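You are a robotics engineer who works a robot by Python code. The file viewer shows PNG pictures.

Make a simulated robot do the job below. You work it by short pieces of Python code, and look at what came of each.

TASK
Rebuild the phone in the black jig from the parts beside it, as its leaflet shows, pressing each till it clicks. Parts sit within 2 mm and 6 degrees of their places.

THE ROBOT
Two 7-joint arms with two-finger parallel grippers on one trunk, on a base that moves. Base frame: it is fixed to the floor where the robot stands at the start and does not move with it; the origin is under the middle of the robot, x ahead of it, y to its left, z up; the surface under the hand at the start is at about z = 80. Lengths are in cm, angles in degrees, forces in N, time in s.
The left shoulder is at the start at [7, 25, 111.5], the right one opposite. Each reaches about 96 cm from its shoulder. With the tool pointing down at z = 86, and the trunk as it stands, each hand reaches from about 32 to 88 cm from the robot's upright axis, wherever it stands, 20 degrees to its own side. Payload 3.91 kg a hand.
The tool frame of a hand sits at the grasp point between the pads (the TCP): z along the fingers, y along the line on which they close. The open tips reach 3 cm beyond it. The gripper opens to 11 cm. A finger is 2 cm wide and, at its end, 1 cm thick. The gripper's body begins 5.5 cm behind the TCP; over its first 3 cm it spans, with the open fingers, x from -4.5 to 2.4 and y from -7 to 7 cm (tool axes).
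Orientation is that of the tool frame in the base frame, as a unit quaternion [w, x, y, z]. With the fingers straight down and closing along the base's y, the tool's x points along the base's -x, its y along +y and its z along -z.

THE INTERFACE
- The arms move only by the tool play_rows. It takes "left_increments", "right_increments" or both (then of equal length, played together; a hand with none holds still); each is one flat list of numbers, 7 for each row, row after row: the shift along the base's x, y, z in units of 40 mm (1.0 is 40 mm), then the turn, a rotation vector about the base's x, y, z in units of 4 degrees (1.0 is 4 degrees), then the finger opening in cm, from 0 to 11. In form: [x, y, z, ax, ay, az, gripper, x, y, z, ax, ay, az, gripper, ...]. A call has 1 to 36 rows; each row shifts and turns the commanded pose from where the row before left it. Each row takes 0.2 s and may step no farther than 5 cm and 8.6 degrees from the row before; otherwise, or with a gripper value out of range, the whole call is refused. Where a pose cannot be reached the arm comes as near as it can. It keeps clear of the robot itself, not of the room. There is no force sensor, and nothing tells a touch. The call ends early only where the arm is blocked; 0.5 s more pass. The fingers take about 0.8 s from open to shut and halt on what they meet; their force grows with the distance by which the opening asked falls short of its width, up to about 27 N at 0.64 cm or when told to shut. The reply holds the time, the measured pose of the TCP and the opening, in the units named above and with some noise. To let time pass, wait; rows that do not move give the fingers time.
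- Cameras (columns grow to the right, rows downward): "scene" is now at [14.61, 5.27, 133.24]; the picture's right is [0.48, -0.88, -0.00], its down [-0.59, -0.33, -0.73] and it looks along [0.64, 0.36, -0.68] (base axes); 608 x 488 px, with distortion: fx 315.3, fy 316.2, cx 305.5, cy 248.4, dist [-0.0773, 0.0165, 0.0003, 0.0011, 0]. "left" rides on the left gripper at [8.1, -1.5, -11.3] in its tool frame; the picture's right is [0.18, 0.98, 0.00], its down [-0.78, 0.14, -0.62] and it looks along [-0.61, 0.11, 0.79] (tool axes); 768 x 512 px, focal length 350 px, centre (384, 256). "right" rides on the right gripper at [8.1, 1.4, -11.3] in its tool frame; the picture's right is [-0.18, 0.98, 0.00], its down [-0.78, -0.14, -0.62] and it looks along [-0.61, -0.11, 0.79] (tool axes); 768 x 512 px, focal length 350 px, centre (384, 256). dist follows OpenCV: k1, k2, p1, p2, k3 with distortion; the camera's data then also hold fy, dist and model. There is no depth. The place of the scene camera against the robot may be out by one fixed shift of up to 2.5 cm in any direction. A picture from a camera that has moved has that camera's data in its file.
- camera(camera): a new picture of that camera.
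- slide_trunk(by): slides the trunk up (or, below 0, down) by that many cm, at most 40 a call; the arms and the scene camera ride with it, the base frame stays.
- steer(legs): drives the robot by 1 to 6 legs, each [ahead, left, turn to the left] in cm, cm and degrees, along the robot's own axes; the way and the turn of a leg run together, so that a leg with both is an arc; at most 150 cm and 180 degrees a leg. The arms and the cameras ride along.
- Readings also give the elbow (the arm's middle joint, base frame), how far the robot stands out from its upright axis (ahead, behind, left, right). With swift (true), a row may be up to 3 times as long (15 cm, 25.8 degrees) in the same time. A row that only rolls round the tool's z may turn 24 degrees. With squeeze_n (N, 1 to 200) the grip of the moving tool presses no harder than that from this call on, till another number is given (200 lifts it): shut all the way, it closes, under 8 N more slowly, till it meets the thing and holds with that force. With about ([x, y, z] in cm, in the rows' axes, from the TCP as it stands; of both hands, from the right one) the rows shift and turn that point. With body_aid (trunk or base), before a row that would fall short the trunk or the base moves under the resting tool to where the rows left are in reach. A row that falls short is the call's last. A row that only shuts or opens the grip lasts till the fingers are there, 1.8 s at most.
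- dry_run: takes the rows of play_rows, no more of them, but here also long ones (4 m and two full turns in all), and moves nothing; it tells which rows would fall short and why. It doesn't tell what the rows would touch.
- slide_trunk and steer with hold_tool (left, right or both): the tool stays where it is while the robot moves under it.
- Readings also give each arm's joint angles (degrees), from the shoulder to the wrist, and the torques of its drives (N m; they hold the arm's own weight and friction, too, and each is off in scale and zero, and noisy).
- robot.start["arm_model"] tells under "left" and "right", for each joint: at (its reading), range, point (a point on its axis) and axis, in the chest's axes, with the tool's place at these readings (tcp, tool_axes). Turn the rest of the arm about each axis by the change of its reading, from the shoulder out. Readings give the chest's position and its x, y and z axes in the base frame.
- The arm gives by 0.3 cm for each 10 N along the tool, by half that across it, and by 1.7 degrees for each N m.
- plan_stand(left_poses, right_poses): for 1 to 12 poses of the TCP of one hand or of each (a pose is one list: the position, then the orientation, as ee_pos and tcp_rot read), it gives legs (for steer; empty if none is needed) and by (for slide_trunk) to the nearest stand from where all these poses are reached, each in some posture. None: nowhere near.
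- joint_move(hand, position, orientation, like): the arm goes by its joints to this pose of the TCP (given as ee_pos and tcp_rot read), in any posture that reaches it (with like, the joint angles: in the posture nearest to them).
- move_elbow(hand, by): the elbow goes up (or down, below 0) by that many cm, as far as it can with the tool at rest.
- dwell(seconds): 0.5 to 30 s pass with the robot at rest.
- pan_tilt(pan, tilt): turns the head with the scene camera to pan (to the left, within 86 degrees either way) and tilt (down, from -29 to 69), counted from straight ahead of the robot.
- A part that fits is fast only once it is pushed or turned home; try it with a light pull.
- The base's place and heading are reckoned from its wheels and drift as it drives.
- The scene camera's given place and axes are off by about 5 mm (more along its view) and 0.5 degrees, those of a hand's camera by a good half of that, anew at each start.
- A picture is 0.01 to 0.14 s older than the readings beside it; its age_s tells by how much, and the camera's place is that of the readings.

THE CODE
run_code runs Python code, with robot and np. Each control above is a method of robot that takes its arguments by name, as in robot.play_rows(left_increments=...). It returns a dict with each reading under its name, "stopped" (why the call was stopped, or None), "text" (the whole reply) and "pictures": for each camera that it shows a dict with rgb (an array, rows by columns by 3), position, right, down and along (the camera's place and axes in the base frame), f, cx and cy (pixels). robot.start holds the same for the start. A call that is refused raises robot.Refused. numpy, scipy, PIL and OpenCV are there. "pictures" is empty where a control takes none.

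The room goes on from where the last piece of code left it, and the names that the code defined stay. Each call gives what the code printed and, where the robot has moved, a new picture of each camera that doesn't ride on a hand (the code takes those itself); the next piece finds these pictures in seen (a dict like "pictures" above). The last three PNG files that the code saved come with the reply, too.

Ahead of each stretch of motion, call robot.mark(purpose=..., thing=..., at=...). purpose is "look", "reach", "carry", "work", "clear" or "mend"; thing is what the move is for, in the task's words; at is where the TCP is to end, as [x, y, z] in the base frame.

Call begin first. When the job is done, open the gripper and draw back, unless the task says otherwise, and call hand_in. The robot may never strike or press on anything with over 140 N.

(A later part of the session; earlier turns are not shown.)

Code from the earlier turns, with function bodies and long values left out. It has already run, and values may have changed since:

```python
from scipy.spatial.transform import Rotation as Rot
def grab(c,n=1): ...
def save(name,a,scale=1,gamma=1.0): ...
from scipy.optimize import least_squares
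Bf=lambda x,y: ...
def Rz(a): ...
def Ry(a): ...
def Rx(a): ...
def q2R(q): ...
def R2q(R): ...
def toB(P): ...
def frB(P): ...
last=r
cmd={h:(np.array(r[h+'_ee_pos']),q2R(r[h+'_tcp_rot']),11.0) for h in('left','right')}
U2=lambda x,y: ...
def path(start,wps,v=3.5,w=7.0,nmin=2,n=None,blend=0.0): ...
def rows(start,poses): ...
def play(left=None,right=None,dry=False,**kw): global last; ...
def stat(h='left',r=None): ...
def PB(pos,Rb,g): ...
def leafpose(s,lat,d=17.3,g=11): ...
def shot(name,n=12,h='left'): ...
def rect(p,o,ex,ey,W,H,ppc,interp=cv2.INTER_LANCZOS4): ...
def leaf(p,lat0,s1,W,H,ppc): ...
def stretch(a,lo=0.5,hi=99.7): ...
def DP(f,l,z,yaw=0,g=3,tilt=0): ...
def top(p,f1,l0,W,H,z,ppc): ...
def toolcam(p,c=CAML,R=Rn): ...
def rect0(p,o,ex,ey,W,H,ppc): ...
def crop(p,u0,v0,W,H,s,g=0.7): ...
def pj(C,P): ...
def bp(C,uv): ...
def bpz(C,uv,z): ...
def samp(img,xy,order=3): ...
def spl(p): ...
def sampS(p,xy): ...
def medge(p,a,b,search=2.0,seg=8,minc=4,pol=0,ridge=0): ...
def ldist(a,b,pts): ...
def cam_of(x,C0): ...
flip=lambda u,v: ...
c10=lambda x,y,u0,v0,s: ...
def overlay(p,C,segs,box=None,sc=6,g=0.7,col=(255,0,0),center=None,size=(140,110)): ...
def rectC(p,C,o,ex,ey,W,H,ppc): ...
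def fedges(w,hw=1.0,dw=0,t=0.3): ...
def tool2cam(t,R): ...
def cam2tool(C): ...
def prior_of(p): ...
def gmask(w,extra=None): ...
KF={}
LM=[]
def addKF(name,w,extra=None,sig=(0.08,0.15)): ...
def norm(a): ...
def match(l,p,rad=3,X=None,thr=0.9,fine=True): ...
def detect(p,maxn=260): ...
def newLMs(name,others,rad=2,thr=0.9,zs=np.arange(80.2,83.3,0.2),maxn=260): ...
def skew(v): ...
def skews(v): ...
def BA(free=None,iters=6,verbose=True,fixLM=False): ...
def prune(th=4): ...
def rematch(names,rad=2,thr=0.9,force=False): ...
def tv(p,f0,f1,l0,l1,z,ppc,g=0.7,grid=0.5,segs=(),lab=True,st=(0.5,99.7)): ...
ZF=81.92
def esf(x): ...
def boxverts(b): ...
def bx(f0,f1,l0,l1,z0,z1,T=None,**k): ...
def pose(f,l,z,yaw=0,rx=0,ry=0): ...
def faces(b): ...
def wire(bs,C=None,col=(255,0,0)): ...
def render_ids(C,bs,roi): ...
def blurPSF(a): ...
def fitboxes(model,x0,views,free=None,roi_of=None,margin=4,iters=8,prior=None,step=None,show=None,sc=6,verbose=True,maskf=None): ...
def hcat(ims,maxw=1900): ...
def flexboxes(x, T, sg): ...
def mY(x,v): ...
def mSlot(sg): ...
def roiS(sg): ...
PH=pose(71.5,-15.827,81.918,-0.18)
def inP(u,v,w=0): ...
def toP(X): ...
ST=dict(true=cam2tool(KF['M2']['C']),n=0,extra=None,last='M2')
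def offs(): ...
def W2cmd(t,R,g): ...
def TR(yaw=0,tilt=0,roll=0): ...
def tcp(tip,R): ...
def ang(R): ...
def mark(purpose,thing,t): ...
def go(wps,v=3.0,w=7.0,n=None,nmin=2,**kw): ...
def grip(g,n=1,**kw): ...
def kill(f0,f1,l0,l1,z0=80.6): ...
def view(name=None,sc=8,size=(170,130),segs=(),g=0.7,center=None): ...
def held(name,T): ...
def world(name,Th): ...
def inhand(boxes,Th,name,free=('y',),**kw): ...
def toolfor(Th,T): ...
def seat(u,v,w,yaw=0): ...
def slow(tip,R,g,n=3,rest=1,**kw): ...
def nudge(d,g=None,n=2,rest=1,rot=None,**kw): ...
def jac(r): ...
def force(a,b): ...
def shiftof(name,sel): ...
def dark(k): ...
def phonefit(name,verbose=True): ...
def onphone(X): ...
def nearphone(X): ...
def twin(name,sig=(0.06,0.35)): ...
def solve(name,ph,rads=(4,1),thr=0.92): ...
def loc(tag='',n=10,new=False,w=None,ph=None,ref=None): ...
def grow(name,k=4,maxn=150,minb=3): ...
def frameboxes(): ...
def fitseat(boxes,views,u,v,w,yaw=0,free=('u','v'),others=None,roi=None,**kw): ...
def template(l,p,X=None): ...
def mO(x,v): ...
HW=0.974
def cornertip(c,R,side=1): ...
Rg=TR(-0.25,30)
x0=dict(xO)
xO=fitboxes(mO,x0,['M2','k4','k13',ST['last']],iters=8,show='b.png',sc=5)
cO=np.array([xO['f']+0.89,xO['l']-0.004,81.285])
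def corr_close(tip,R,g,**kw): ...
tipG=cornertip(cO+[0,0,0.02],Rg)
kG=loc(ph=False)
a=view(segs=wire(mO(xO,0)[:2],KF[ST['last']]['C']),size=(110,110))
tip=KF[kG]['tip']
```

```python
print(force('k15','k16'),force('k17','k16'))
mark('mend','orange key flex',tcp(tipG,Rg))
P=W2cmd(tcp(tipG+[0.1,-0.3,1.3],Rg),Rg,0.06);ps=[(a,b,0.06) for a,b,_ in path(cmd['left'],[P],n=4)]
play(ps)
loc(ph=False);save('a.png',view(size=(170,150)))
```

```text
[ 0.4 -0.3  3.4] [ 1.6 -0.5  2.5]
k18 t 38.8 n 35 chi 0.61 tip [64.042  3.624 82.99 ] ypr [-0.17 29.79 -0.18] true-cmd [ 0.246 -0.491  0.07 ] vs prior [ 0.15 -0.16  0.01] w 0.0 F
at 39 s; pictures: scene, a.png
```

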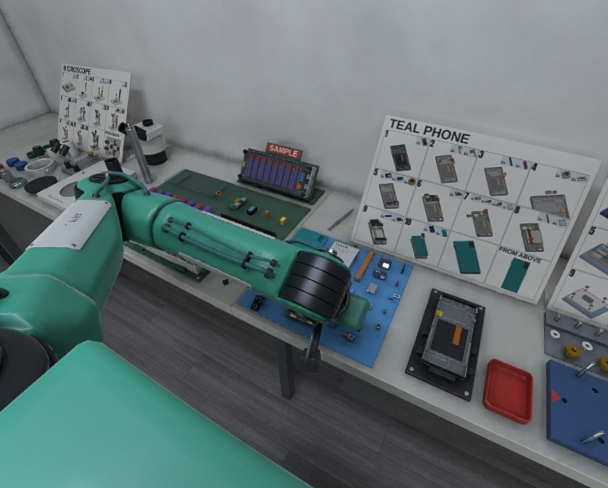

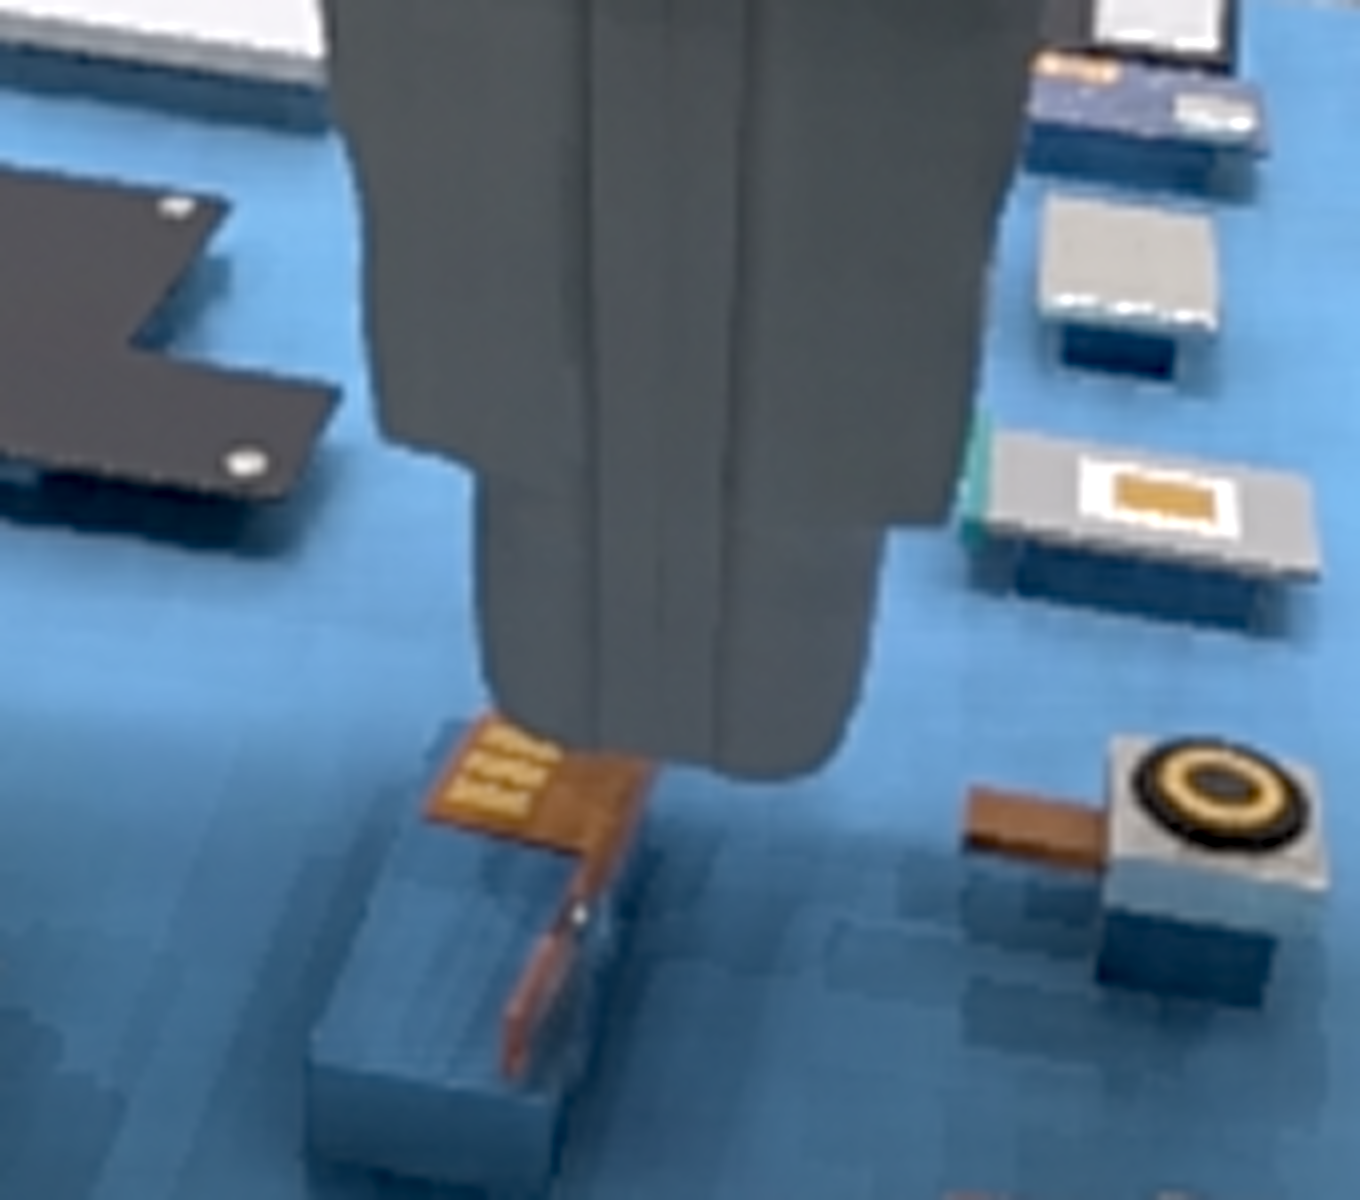

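```python
Tp=pose(xO['f'],xO['l'],0,xO['yaw'])
def mO2(x,v): return flexboxes(xO,pose(x['f'],x['l'],x['z'],x['yaw']),1)+[bx(xO['pf0'],xO['pf1'],xO['pl0'],xO['pl1'],xO['zm'],xO['z'],Tp,g=5)]
x2=fitboxes(mO2,dict(f=xO['f'],l=xO['l']+0.17,z=xO['z'],yaw=-4),['k17','k18'],free=['f','l','yaw'],iters=8,show='b.png',sc=6)
TO=pose(x2['f'],x2['l'],x2['z'],x2['yaw']);Rg=TR(x2['yaw'],30)
cO=TO[0]+TO[1]@[0.865,0,0.455-0.32];tipG=cornertip(cO,Rg);print(cO,tipG)
ST['true']=(ST['true'][0]+[0,0.03,0.06],ST['true'][1])
P1=W2cmd(tcp(tipG+[0,0,0.7],Rg),Rg,0.8);P2=W2cmd(tcp(tipG,Rg),Rg,0.8)
play([(a,b,0.8) for a,b,_ in path(cmd['left'],[P1],n=3)+path(P1,[P2],n=3)])
loc(ph=False);save('a.png',view(segs=wire(mO2(x2,0)[:2],KF[ST['last']]['C'])))
```

```text
rms {'k17': 8.5, 'k18': 6.9} f=62.167(0.004) l=4.138(0.004) yaw=-6.861(0.120)
[63.02618533  4.03454483 81.20590881] [63.86365438  3.93378477 81.69290881]
k19 t 40.4 n 34 chi 0.73 tip [63.835  3.923 81.69 ] ypr [-6.52 29.96  0.14] true-cmd [ 0.218 -0.488  0.129] vs prior [ 0.06 -0.18  0.06] w 0.79 F
at 40 s; pictures: scene, b.png, a.png
```

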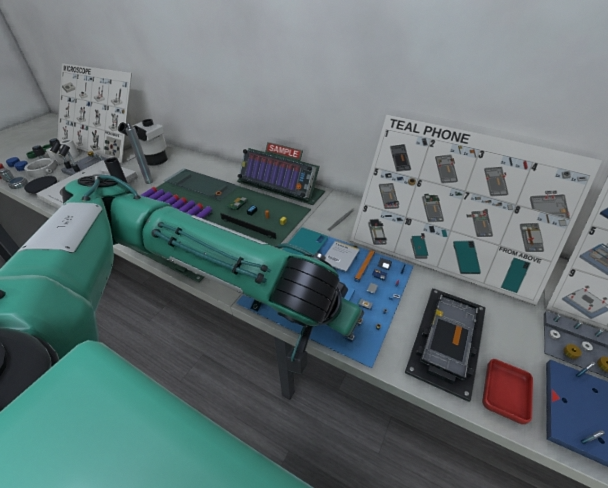

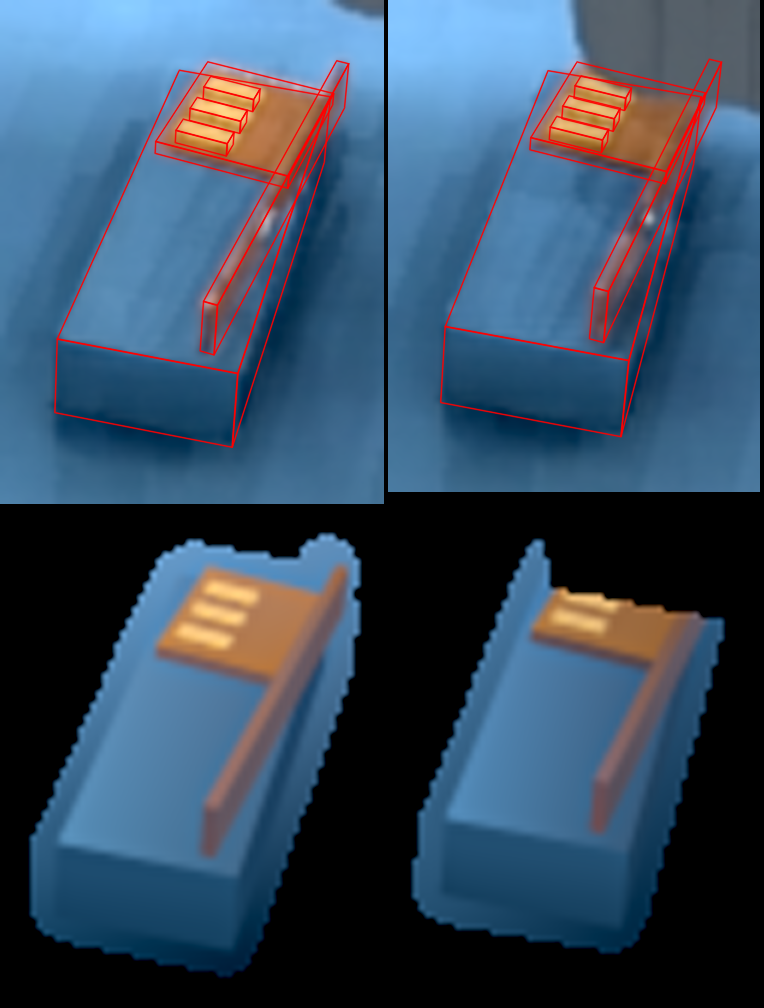

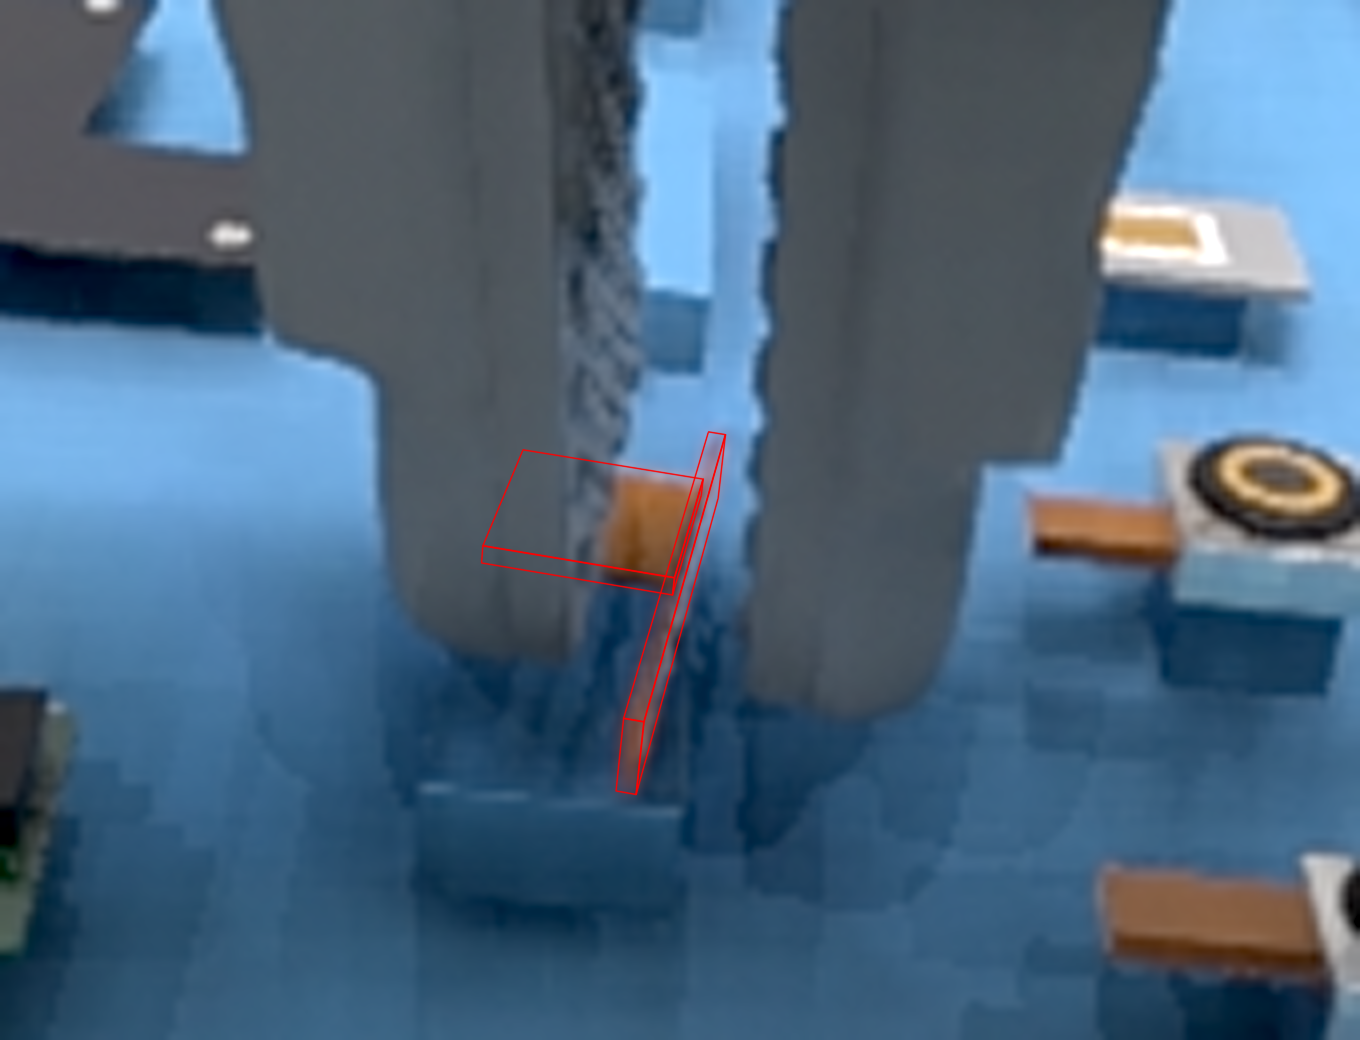

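```python
grip(0,squeeze_n=12)
kG=loc(ph=False,ref='k19');save('a.png',view(segs=wire(mO2(x2,0)[:2],KF[ST['last']]['C']),size=(110,110)))
```

```text
k20 t 45.5 n 34 chi 0.89 tip [63.784  3.975 81.685] ypr [-6.81 29.84  0.17] true-cmd [ 0.172 -0.431  0.126] vs prior [ 0.12 -0.19  0.06] w 0.05 F [-0.1 -0.  -0.1]
at 46 s; pictures: scene, a.png
```

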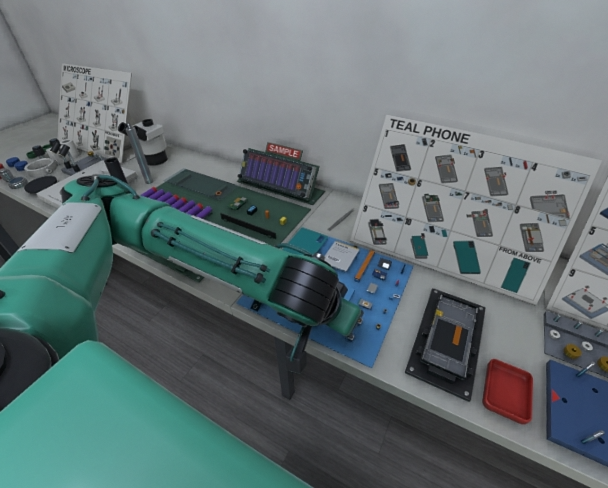

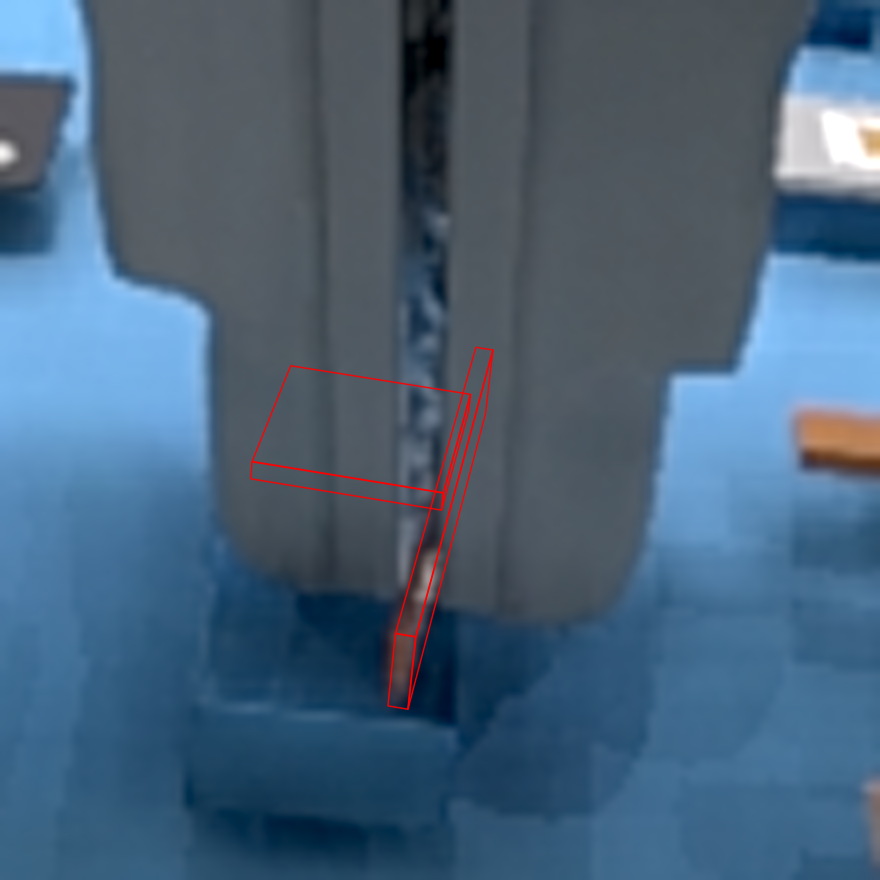

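```python
HO=held('k20',TO);print(HO[0]);HO=(HO[0]*[1,0,1],Rz(0)@Ry(0)@HO[1])
# make the strip parallel to the pads
ex=HO[1][:,0]*[1,0,1];ex/=np.linalg.norm(ex);ey=np.array([0,1.,0]);HO=(HO[0],np.c_[ex,ey,np.cross(ex,ey)])
SO=seat(-0.48,-3.511,0)
tipS,RS=toolfor(HO,SO);print(toP(tipS),ang(RS),toP(tipS+RS@[HW,0,0]))
mark('carry','orange key flex',tcp(tipS,RS))
tip=KF['k20']['tip']
go([(tip+[0,0,0.8],Rg,0),(tip+[0.6,-1.5,2.3],Rg,0),(tipS+[-0.5,4,1.6],RS,0),(tipS+[0,0.1,0.9],RS,0)],v=2.2)
loc(new=True);k=ST['last']
save('a.png',KF[k]['rgb'][::-1,::-1],2,0.8);save('b.png',view(segs=wire(flexboxes(xO,world(k,HO),1)[:2],KF[k]['C'])))
```

```text
[ 1.7146848  -0.0289073   2.72415117]
[ 1.1445566  -3.511       0.61404592] [-1.80000000e-01  2.98445836e+01  1.24240417e-17] [ 0.29972996 -3.511       0.12933575]
k21 t 48.9 n 29 chi 0.86 tip [ 72.649 -19.269  83.423] ypr [-0.24 29.91  0.03] true-cmd [ 0.185 -0.459  0.116] vs prior [-0.   -0.03  0.06] w 0.05 F 
   phone: n 27 chi 0.75 tip in P [ 1.134 -3.433  1.515] ypr [-0.27 29.74 -0.19] | frame shift [ 0.021 -0.003 -0.001] rot [ 0.19 -0.16  0.15] rise at tip -0.010
   new landmarks 14 ['J2', 'k7', 'k12', 'J1'] 829
   new landmarks 28 ['J2p', 'k7p', 'k12p', 'J1p'] 857
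at 49 s; pictures: scene, a.png, b.png
```

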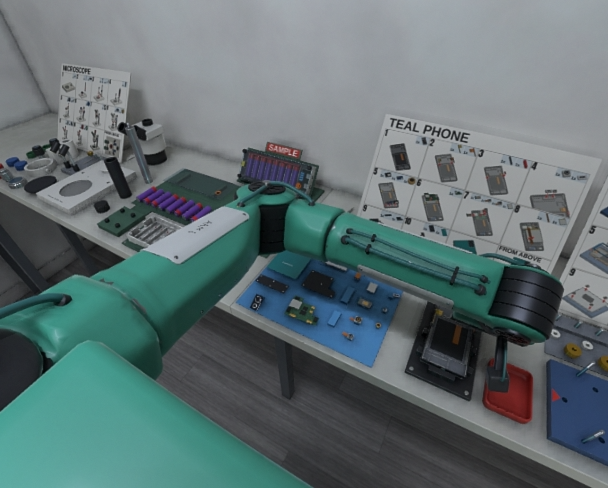

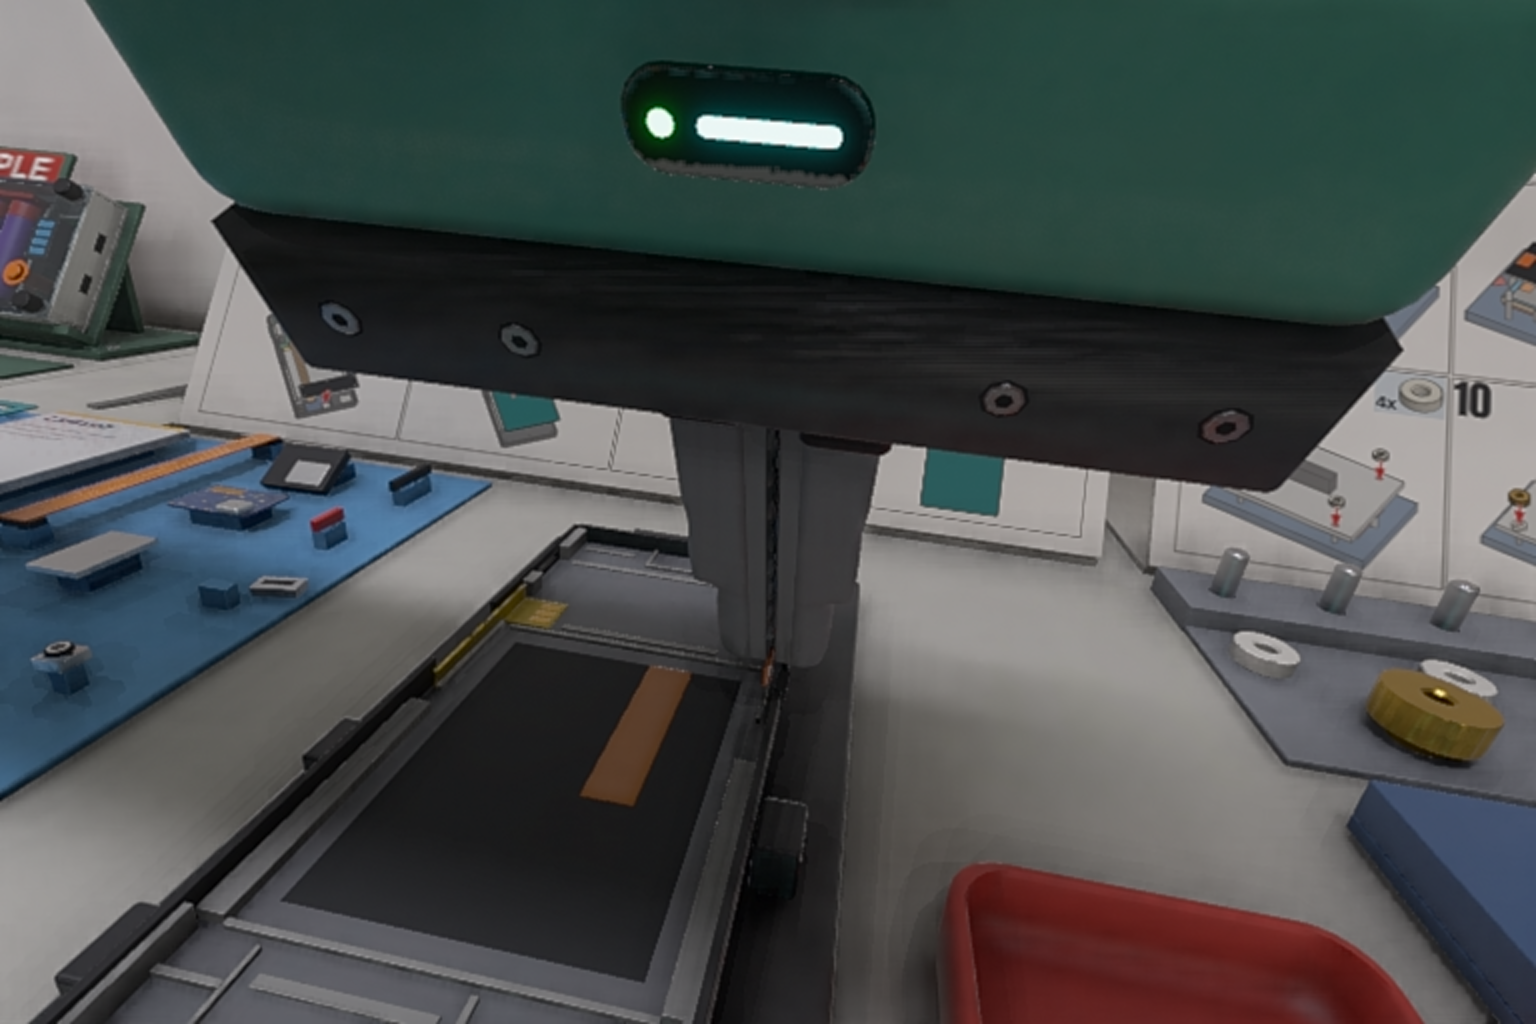

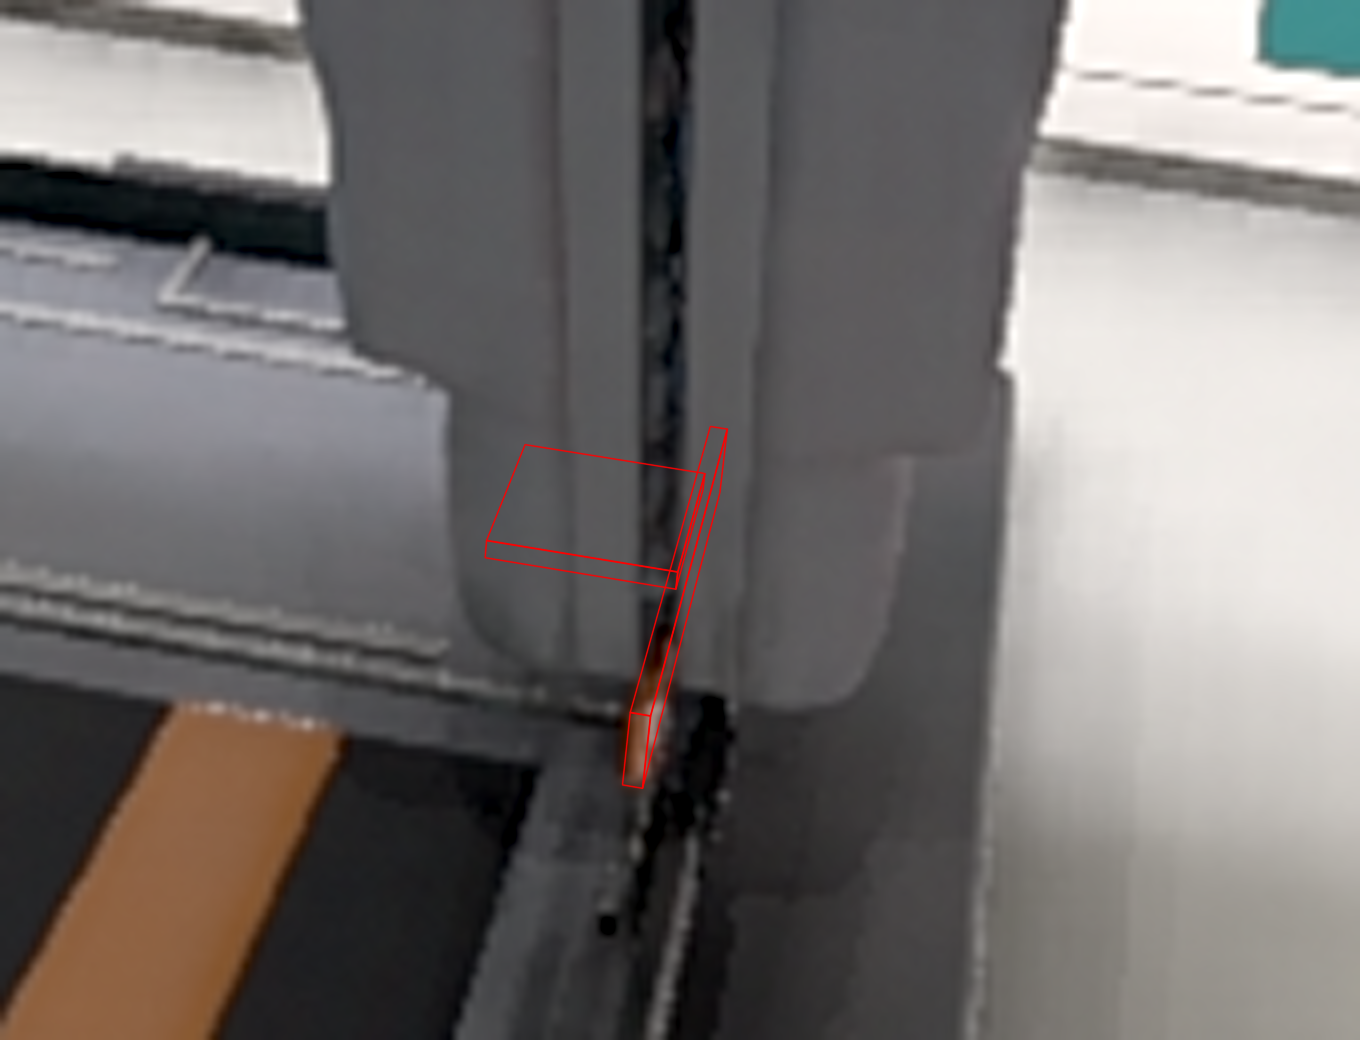

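```python
def echeck(k,E=None):
    p=KF[k];o=[]
    for a,b,ax in E or [((-1.5,-2.78,0),(0.5,-2.78,0),1),((-6,-2.78,0),(-4,-2.78,0),1),((-2,2.78,0),(0.5,2.78,0),1),((-6,2.78,0),(-4,2.78,0),1),((.786,2.5,0),(.786,-0.3,0),0)]:
        uv=pj(p['C'],np.array([inP(*a),inP(*b)]));q,_=medge(p,*uv,search=2.0,minc=2)
        q=np.array([x for x in q if p['dt'][int(x[1]),int(x[0])]>2])
        o.append(round(float(np.median(toP(bpz(p['C'],q,PH[0][2]+a[2]))[:,ax])-a[ax]),3) if len(q) else None)
    return o
for k in ['k7p','k12p','k21p']: print(k,echeck(k))
slow(tipS+[0.04,0.01,0.24],RS,0,n=3,rest=0)
k=loc(ref='k21');print(echeck(k),'part',toP(world(k,HO)[0]).round(3));save('b.png',view(segs=wire(flexboxes(xO,world(k,HO),1)[:1],KF[k]['C'])))
```

```text
k7p [0.001, -0.001, 0.004, 0.006, -0.002]
k12p [0.005, 0.003, 0.001, 0.003, -0.004]
k21p [0.004, 0.029, 0.004, 0.045, -0.019]
k22 t 49.7 n 37 chi 1.35 tip [ 72.679 -19.373  82.878] ypr [-0.26 30.01  0.12] true-cmd [ 0.165 -0.486  0.232] vs prior [ 0.08 -0.   -0.  ] w 0.05 F [-0.2 -0.   0.4]
   phone: n 45 chi 1.01 tip in P [ 1.142 -3.49   0.962] ypr [-0.28 29.84 -0.07] | frame shift [ 0.044 -0.053  0.005] rot [ 0.16 -0.17  0.12] rise at tip -0.002
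[0.003, 0.024, 0.007, 0.04, -0.016] part [-0.483 -3.486  0.348]
at 50 s; pictures: scene, b.png
```

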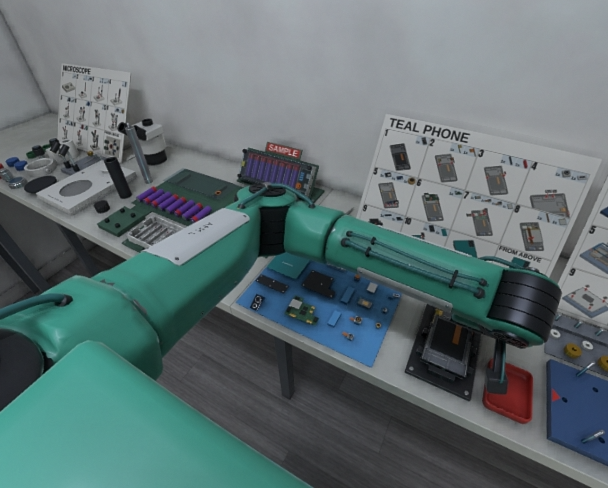

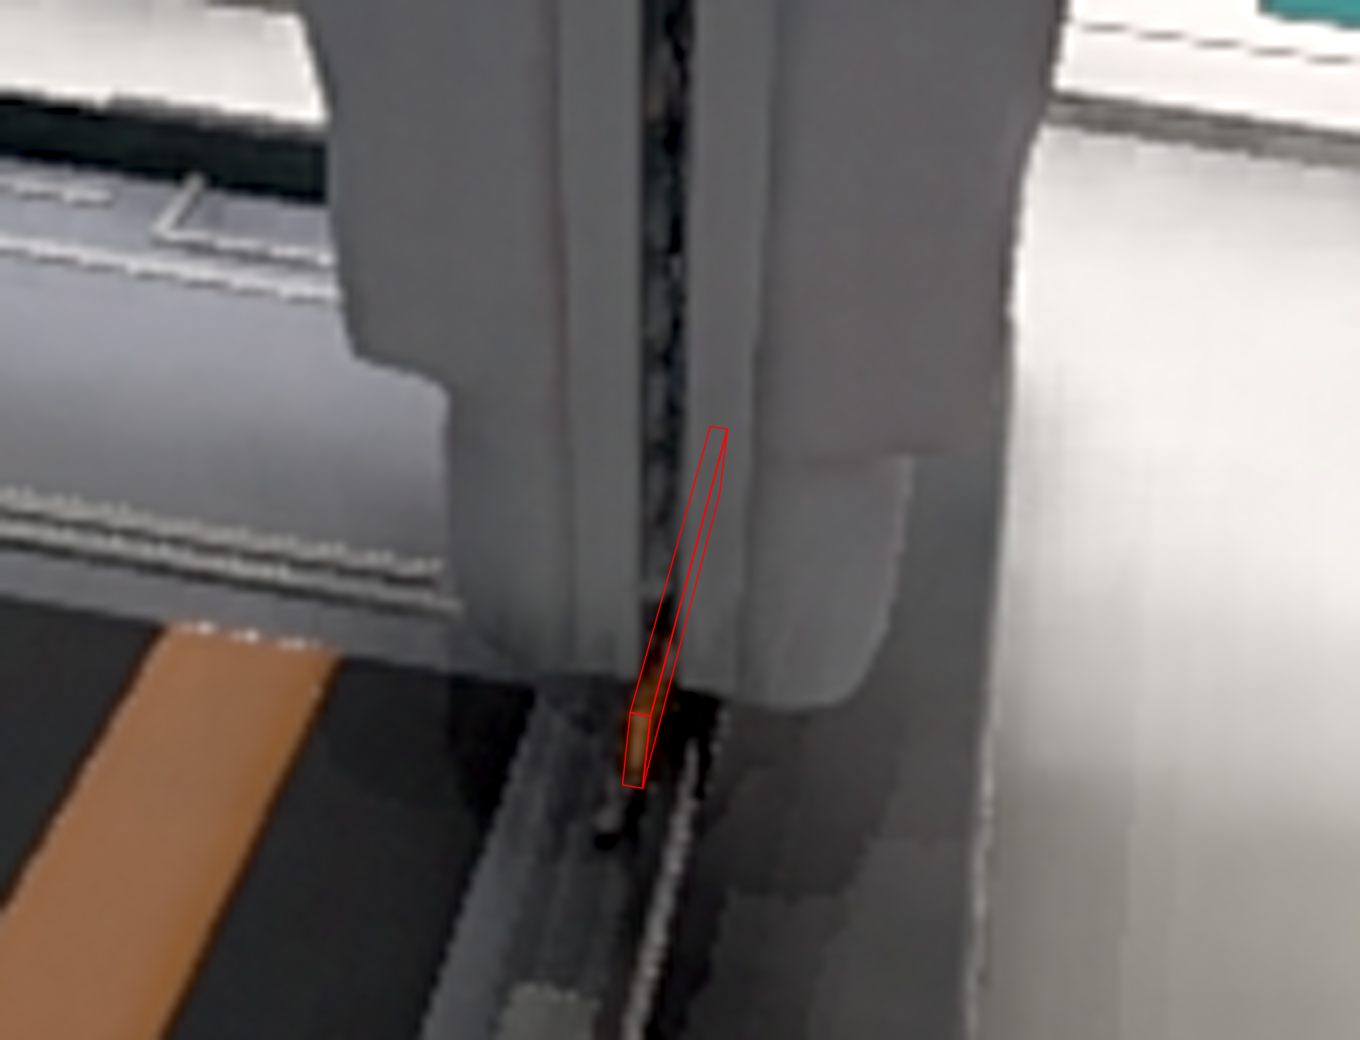

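```python
def measure_edge(k,a,b,ax):
    p=KF[k];uv=pj(p['C'],np.array([inP(*a),inP(*b)]));q,_=medge(p,*uv,search=3.0,minc=2)
    q=np.array([x for x in q if p['dt'][int(x[1]),int(x[0])]>2])
    return round(float(np.median(toP(bpz(p['C'],q,PH[0][2]+a[2]))[:,ax])),3) if len(q) else None
for k in['J1p','J2p','M1p','k7p','k12p']:
    print(k,measure_edge(k,(-6.35,-2,0),(-6.35,2,0),0),measure_edge(k,(-3,-.68,0),(.5,-.68,0),1),measure_edge(k,(-3,-1.7,0),(.5,-1.7,0),1),measure_edge(k,(-3.4,-.8,0),(-3.4,-1.6,0),0))
save('a.png',hcat([tv(k,64,74,-22,-17,ZF,120,grid=0,g=0.5) for k in['k21p','k22p']]))
```

```text
J1p None -0.591 -1.593 None
J2p -6.363 -0.58 -1.584 -3.4
M1p None -0.59 -1.599 None
k7p -6.366 -0.589 -1.593 -3.397
k12p -6.363 -0.59 -1.593 -3.397
at 50 s; pictures: a.png
```

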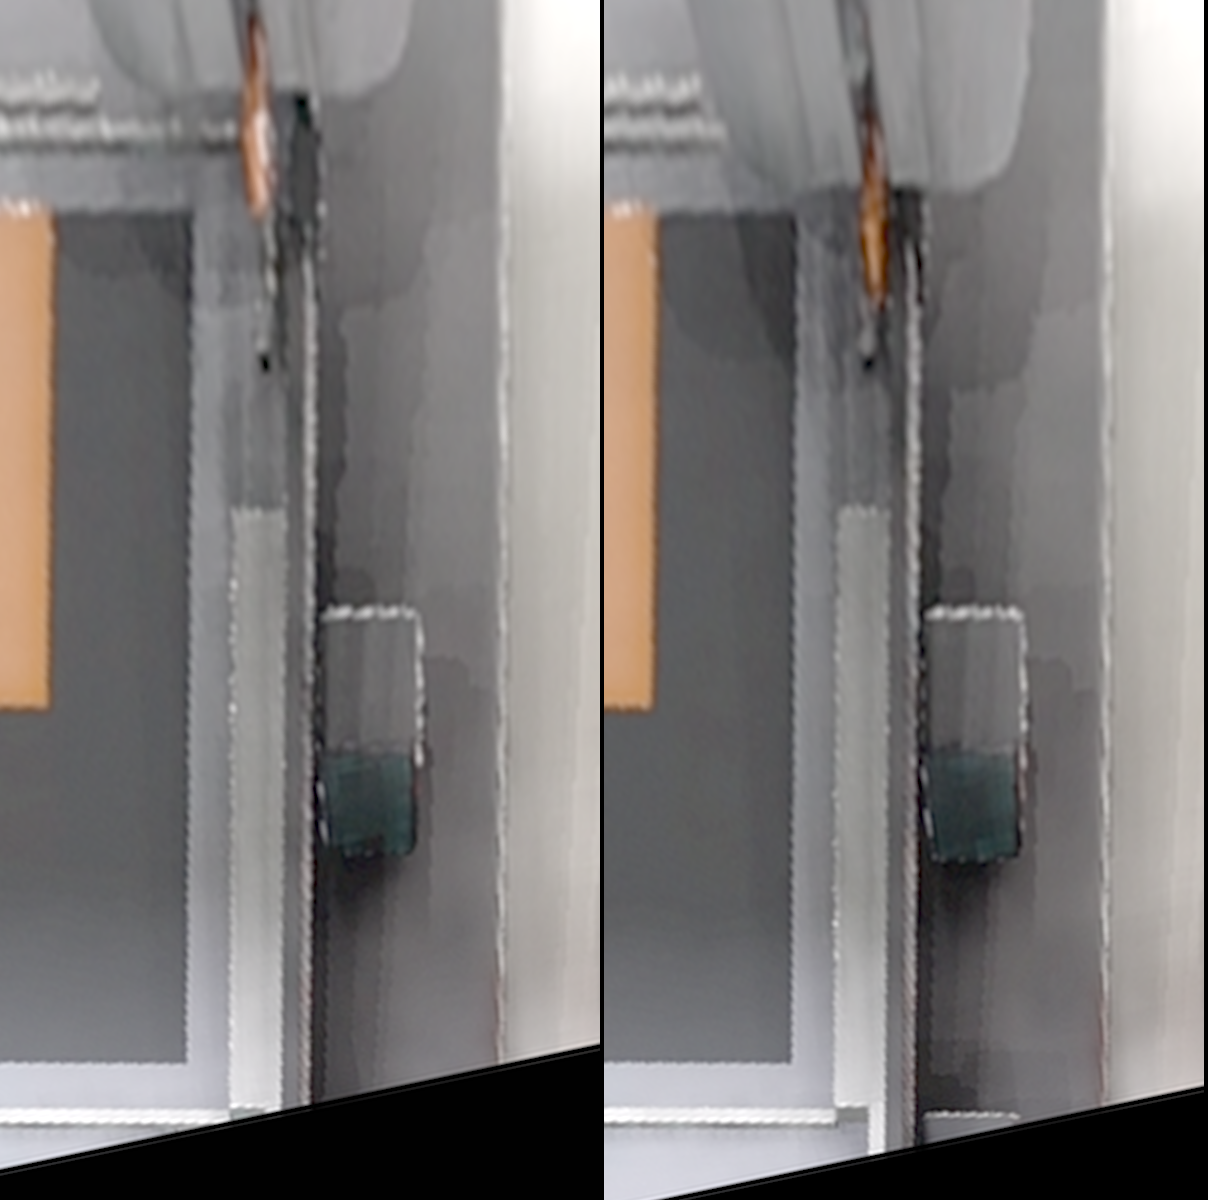

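```python
EDG={'dark':[((-6.2,2.782,0),(0.65,2.782,0)),((-6.2,-2.78,0),(0.65,-2.78,0)),((.785,2.65,0),(.785,-.45,0)),((.785,-1.7,0),(.785,-2.65,0)),((-6.364,-2.65,0),(-6.364,2.65,0)),((-3.25,-.589,0),(.65,-.589,0)),((-3.25,-1.593,0),(.65,-1.593,0)),((-3.398,-.7,0),(-3.398,-1.48,0))]}
def refine(name,E,lw=0.5,verbose=False,world=False):
    p=KF[name];L=[l for l in LM if name in l['obs']]
    X=np.array([l['X'] for l in L]).reshape(-1,3);U=np.array([l['obs'][name][0] for l in L]).reshape(-1,2);Wm=np.array([l['obs'][name][1] for l in L]).reshape(-1,2,2)
    for it in range(2):
        M=[]
        for a,b in E:
            A_=np.array([a,b],float) if world else np.array([inP(*a),inP(*b)]);Y=(A_-p['C'][1])@p['C'][0][2]
            if Y.min()<3: continue
            uv=pj(p['C'],A_);q,_=medge(p,*uv,search=1.6 if it==0 else 1.0,minc=3,seg=10)
            q=np.array([x for x in q if p['dt'][int(x[1]),int(x[0])]>4])
            if len(q): M.append((A_,q))
        if not M: return 0
        C0=p['C']
        def f(x):
            C=cam_of(x,C0);t,R=cam2tool(C)
            o=[ldist(*pj(C,A_),q)/0.15 for A_,q in M]+[lw*np.einsum('nij,nj->ni',Wm,pj(C,X)-U).ravel(),(t-p['prior'][0])/p['sig'][0],Rot.from_matrix(R@p['prior'][1].T).as_rotvec(degrees=True)/p['sig'][1]]
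            return np.concatenate(o)
        s=least_squares(f,np.zeros(6),loss='soft_l1',f_scale=1.0,x_scale=[.01,.01,.01,.1,.1,.1]);p['C']=cam_of(s.x,C0)
    t,R=cam2tool(p['C']);p['tip']=t+R@[0,0,3.];p['R']=R;ne=sum(len(q) for _,q in M)
    if verbose: print(name,'edge pts',ne,'res %.2f'%(np.median(np.abs(s.fun[:ne]))*0.15),'tip P',toP(p['tip']).round(3),ang(R).round(2))
    return ne
PE=lambda:sum(EDG.values(),[])
for k in['k12p','k21p','k22p']: refine(k,PE(),verbose=True);print(echeck(k))
def loc(tag='',n=10,new=False,w=None,ph=None,ref=None):
    ST['n']+=1;name='k%d%s'%(ST['n'],tag);p=shot(name,n)
    addKF(name,last['left_width'] if w is None else w,ST['extra'])
    n1,c1=solve(name,False,thr=0.9)
    if WEDG: refine(name,WEDG,lw=1,world=True)
    t,R=cam2tool(p['C']);tip=t+R@[0,0,3.];p['tip']=tip;p['R']=R
    print(name,'t',last['time'],'n',n1,'chi %.2f'%c1,'tip',tip.round(3),'ypr',ang(R).round(2),'true-cmd',(t-toB(cmd['left'][0])).round(3),'vs prior',(t-p['prior'][0]).round(2),'w',last['left_width'],'F',force(ref,name) if ref else '')
    ST.update(true=(t,R),cmd=cmd['left'],last=name)
    if ph is None: ph=tip[1]<-9
    if ph or tip[1]<-2:
        q=twin(name);n2,c2=solve(name+'p',True,thr=0.9);ne=refine(name+'p',PE())
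        t2,R2=cam2tool(q['C']);q['tip']=t2+R2@[0,0,3.];q['R']=R2
        dR=R@R2.T;c=inP(0,0,0);dc=dR@(c-t2)+t-c
        if n2==0: q['skip']=True
        if ph:
            print('   phone: n',n2,ne,'chi %.2f'%c2,'tip in P',toP(q['tip']).round(3),'ypr',ang(R2).round(2),'| frame shift',dc.round(3),'rot',Rot.from_matrix(dR).as_rotvec(degrees=True).round(2),'rise at tip %.3f'%(tip-q['tip'])[2])
            ST.update(true=(t2,R2),last=name+'p')
    if new:
        for nm in(name,name+'p'):
            if nm in KF and not KF[nm].get('skip'):
                C_=KF[nm]['C'];grow(nm);KF[nm]['C']=C_
    return ST['last']
WEDG=[]
ST['true']=cam2tool(KF['k22p']['C']);print('part',toP(world('k22p',HO)[0]).round(3))
# static edges: the mat's right and front edges, the jig plate's sides
def wedge(views,a,b,ax):
    o=[]
    for k in views:
        p=KF[k];uv=pj(p['C'],np.array([a,b],float));q,_=medge(p,*uv,search=3.0,minc=4)
        q=np.array([x for x in q if p['dt'][int(x[1]),int(x[0])]>3])
        if len(q)>3:
            P_=bpz(p['C'],q,a[2]);c=np.polyfit(P_[:,1-ax]-(a[1-ax]+b[1-ax])/2,P_[:,ax],1);o.append((k,len(q),round(c[1],3),round(np.degrees(c[0]),2)))
    print(o)
wedge(['J1','J2','M1','M2','k5','k12','k13','k14','k21'],(60,-5.45,80.43),(85,-5.45,80.43),1)
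save('a.png',hcat([tv(k,66,74,-11.5,-4.5,80.43,70,grid=1) for k in['J2','M1','M2']]))
```

```text
k12p edge pts 65 res 0.03 tip P [-0.125  5.216  1.95 ] [-0.07  3.   -0.11]
[0.004, 0.002, 0.001, 0.003, -0.003]
k21p edge pts 74 res 0.19 tip P [ 1.114 -3.448  1.544] [-0.23 29.94 -0.34]
[-0.011, 0.014, -0.003, 0.03, -0.006]
k22p edge pts 73 res 0.10 tip P [ 1.149 -3.494  0.962] [-2.100e-01  3.012e+01  1.000e-02]
[-0.003, 0.002, -0.001, 0.008, -0.007]
part [-0.473 -3.493  0.34 ]
[('J1', 39, np.float64(-5.461), np.float64(-0.14)), ('J2', 33, np.float64(-5.325), np.float64(-0.11)), ('M1', 14, np.float64(-5.413), np.float64(-0.59)), ('k5', 26, np.float64(-5.316), np.float64(0.26)), ('k12', 20, np.float64(-5.304), np.float64(0.45)), ('k13', 11, np.float64(-5.569), np.float64(-1.04)), ('k21', 35, np.float64(-5.558), np.float64(-0.38))]
at 50 s; pictures: a.png
```

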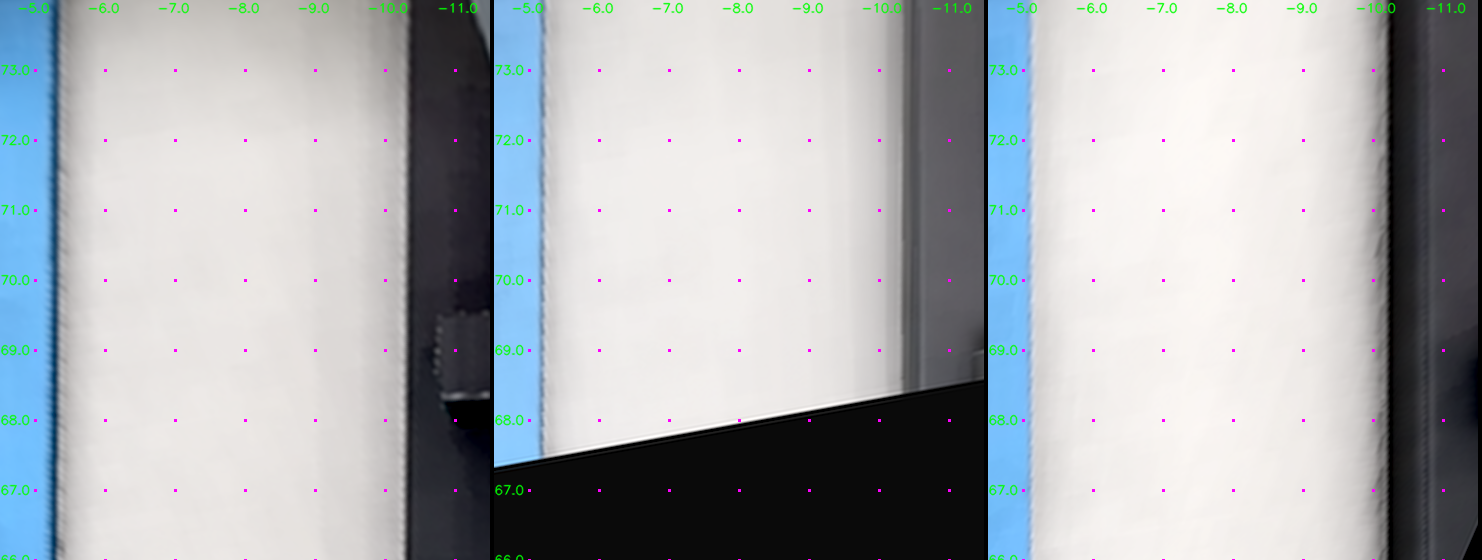

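```python
def forget(names):
    LM[:]=[l for l in LM if l['ref'] not in names]
    for l in LM:
        for n in names: l['obs'].pop(n,None)
    LM[:]=[l for l in LM if len(l['obs'])>1]
forget(['k21','k21p','k22']);KF['k21']['skip']=KF['k21p']['skip']=KF['k22']['skip']=True
slow(tipS+[0.03,0,0.02],RS,0,n=3,rest=0)
k=loc(ref='k21');print(echeck(k),'part',toP(world(k,HO)[0]).round(3));save('b.png',view(segs=wire(flexboxes(xO,world(k,HO),1)[:1],KF[k]['C'])))
```

```text
k23 t 50.8 n 25 chi 0.89 tip [ 72.668 -19.272  82.544] ypr [-0.03 29.84  0.59] true-cmd [ 0.123 -0.398  0.223] vs prior [-0.04 -0.09 -0.02] w 0.06 F [-0.3  0.6  2.9]
   phone: n 24 71 chi 0.86 tip in P [ 1.205 -3.45   0.627] ypr [-1.0e-02  3.0e+01  5.3e-01] | frame shift [-0.029  0.01   0.006] rot [0.06 0.16 0.02] rise at tip -0.001
[-0.003, -0.0, -0.002, 0.003, -0.006] part [-0.418 -3.458  0.009]
at 51 s; pictures: scene, b.png
```

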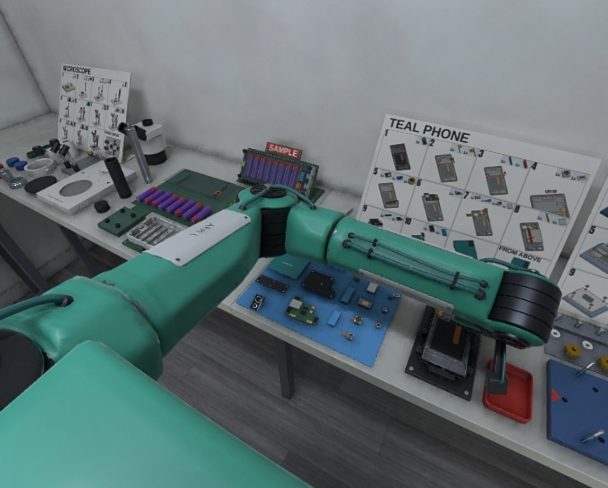

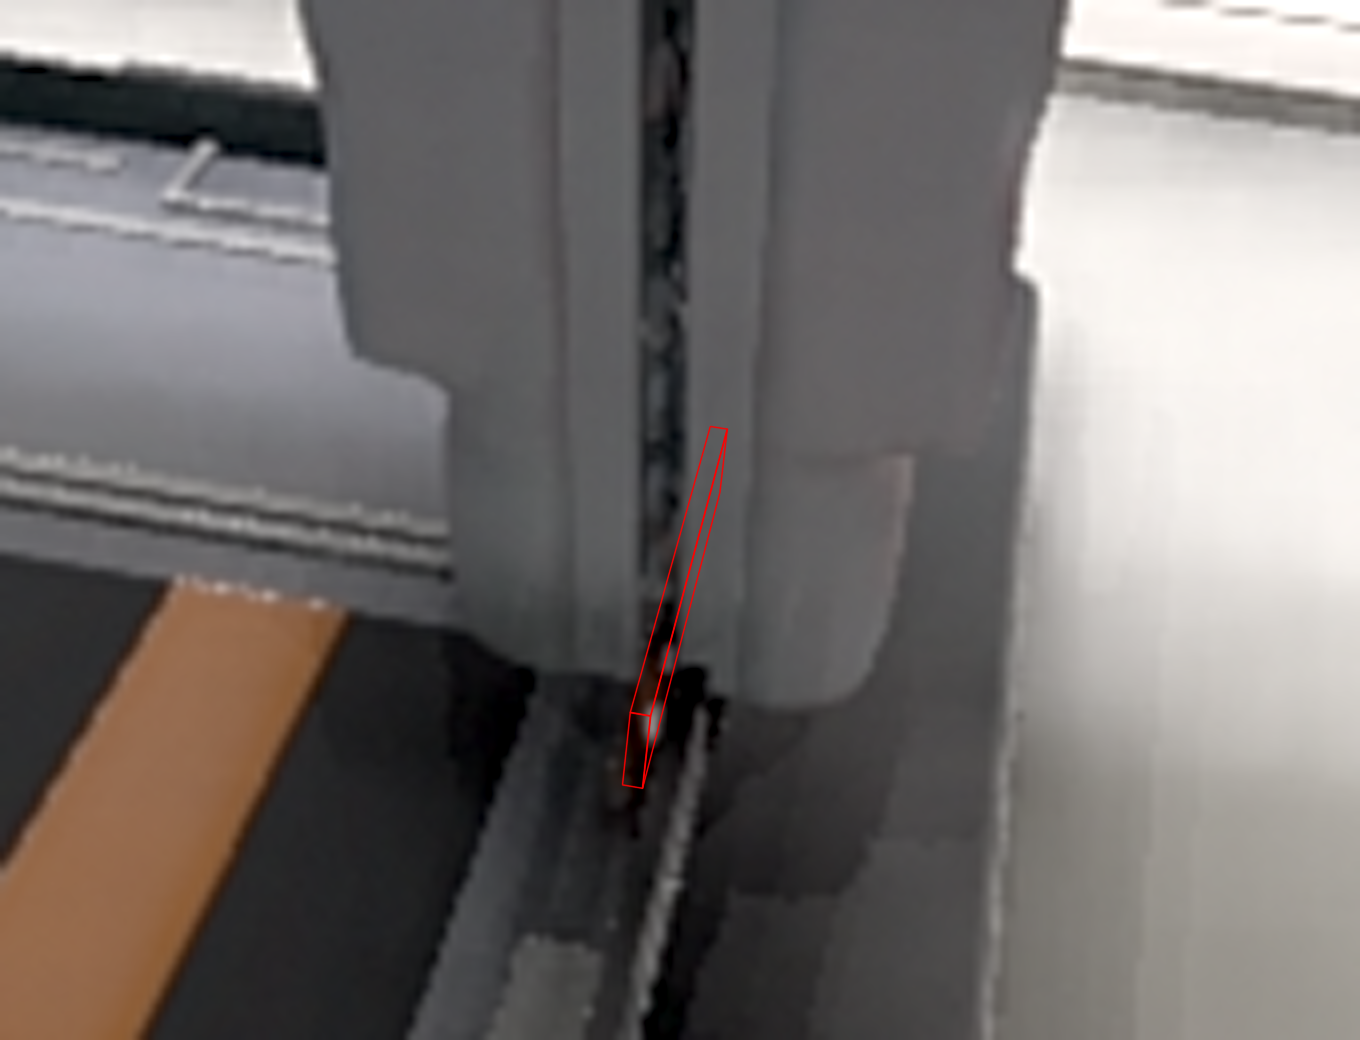

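```python
def zoom(k,center=None,size=(50,60),sc=14,mode='rgb',segs=(),g=0.7):
    p=KF[k];t,R=cam2tool(p['C'])
    if mode=='rb':
        a=p['rgb'];d=(a[...,0]-a[...,2])/(a.sum(2)/3+10);q=dict(p);q['rgb']=np.repeat(d[...,None],3,2);p=q;g=1
    return overlay(p,p['C'],segs,center=t+R@[HW,0,3.] if center is None else center,size=size,sc=sc,g=g)
p=grab('left',40);KF['k23p']['rgb']=p['rgb']
fb=frameboxes()
save('a.png',np.vstack([hcat([zoom(k,size=(44,56)) for k in['k21p','k22p','k23p']]),hcat([zoom(k,size=(44,56),mode='rb',segs=wire(flexboxes(xO,world(k,HO),1)[:1],KF[k]['C'])+wire([fb[12],fb[11]],KF[k]['C'],(0,255,0))) for k in['k21p','k22p','k23p']])]))
```

```text
at 51 s; pictures: a.png
```

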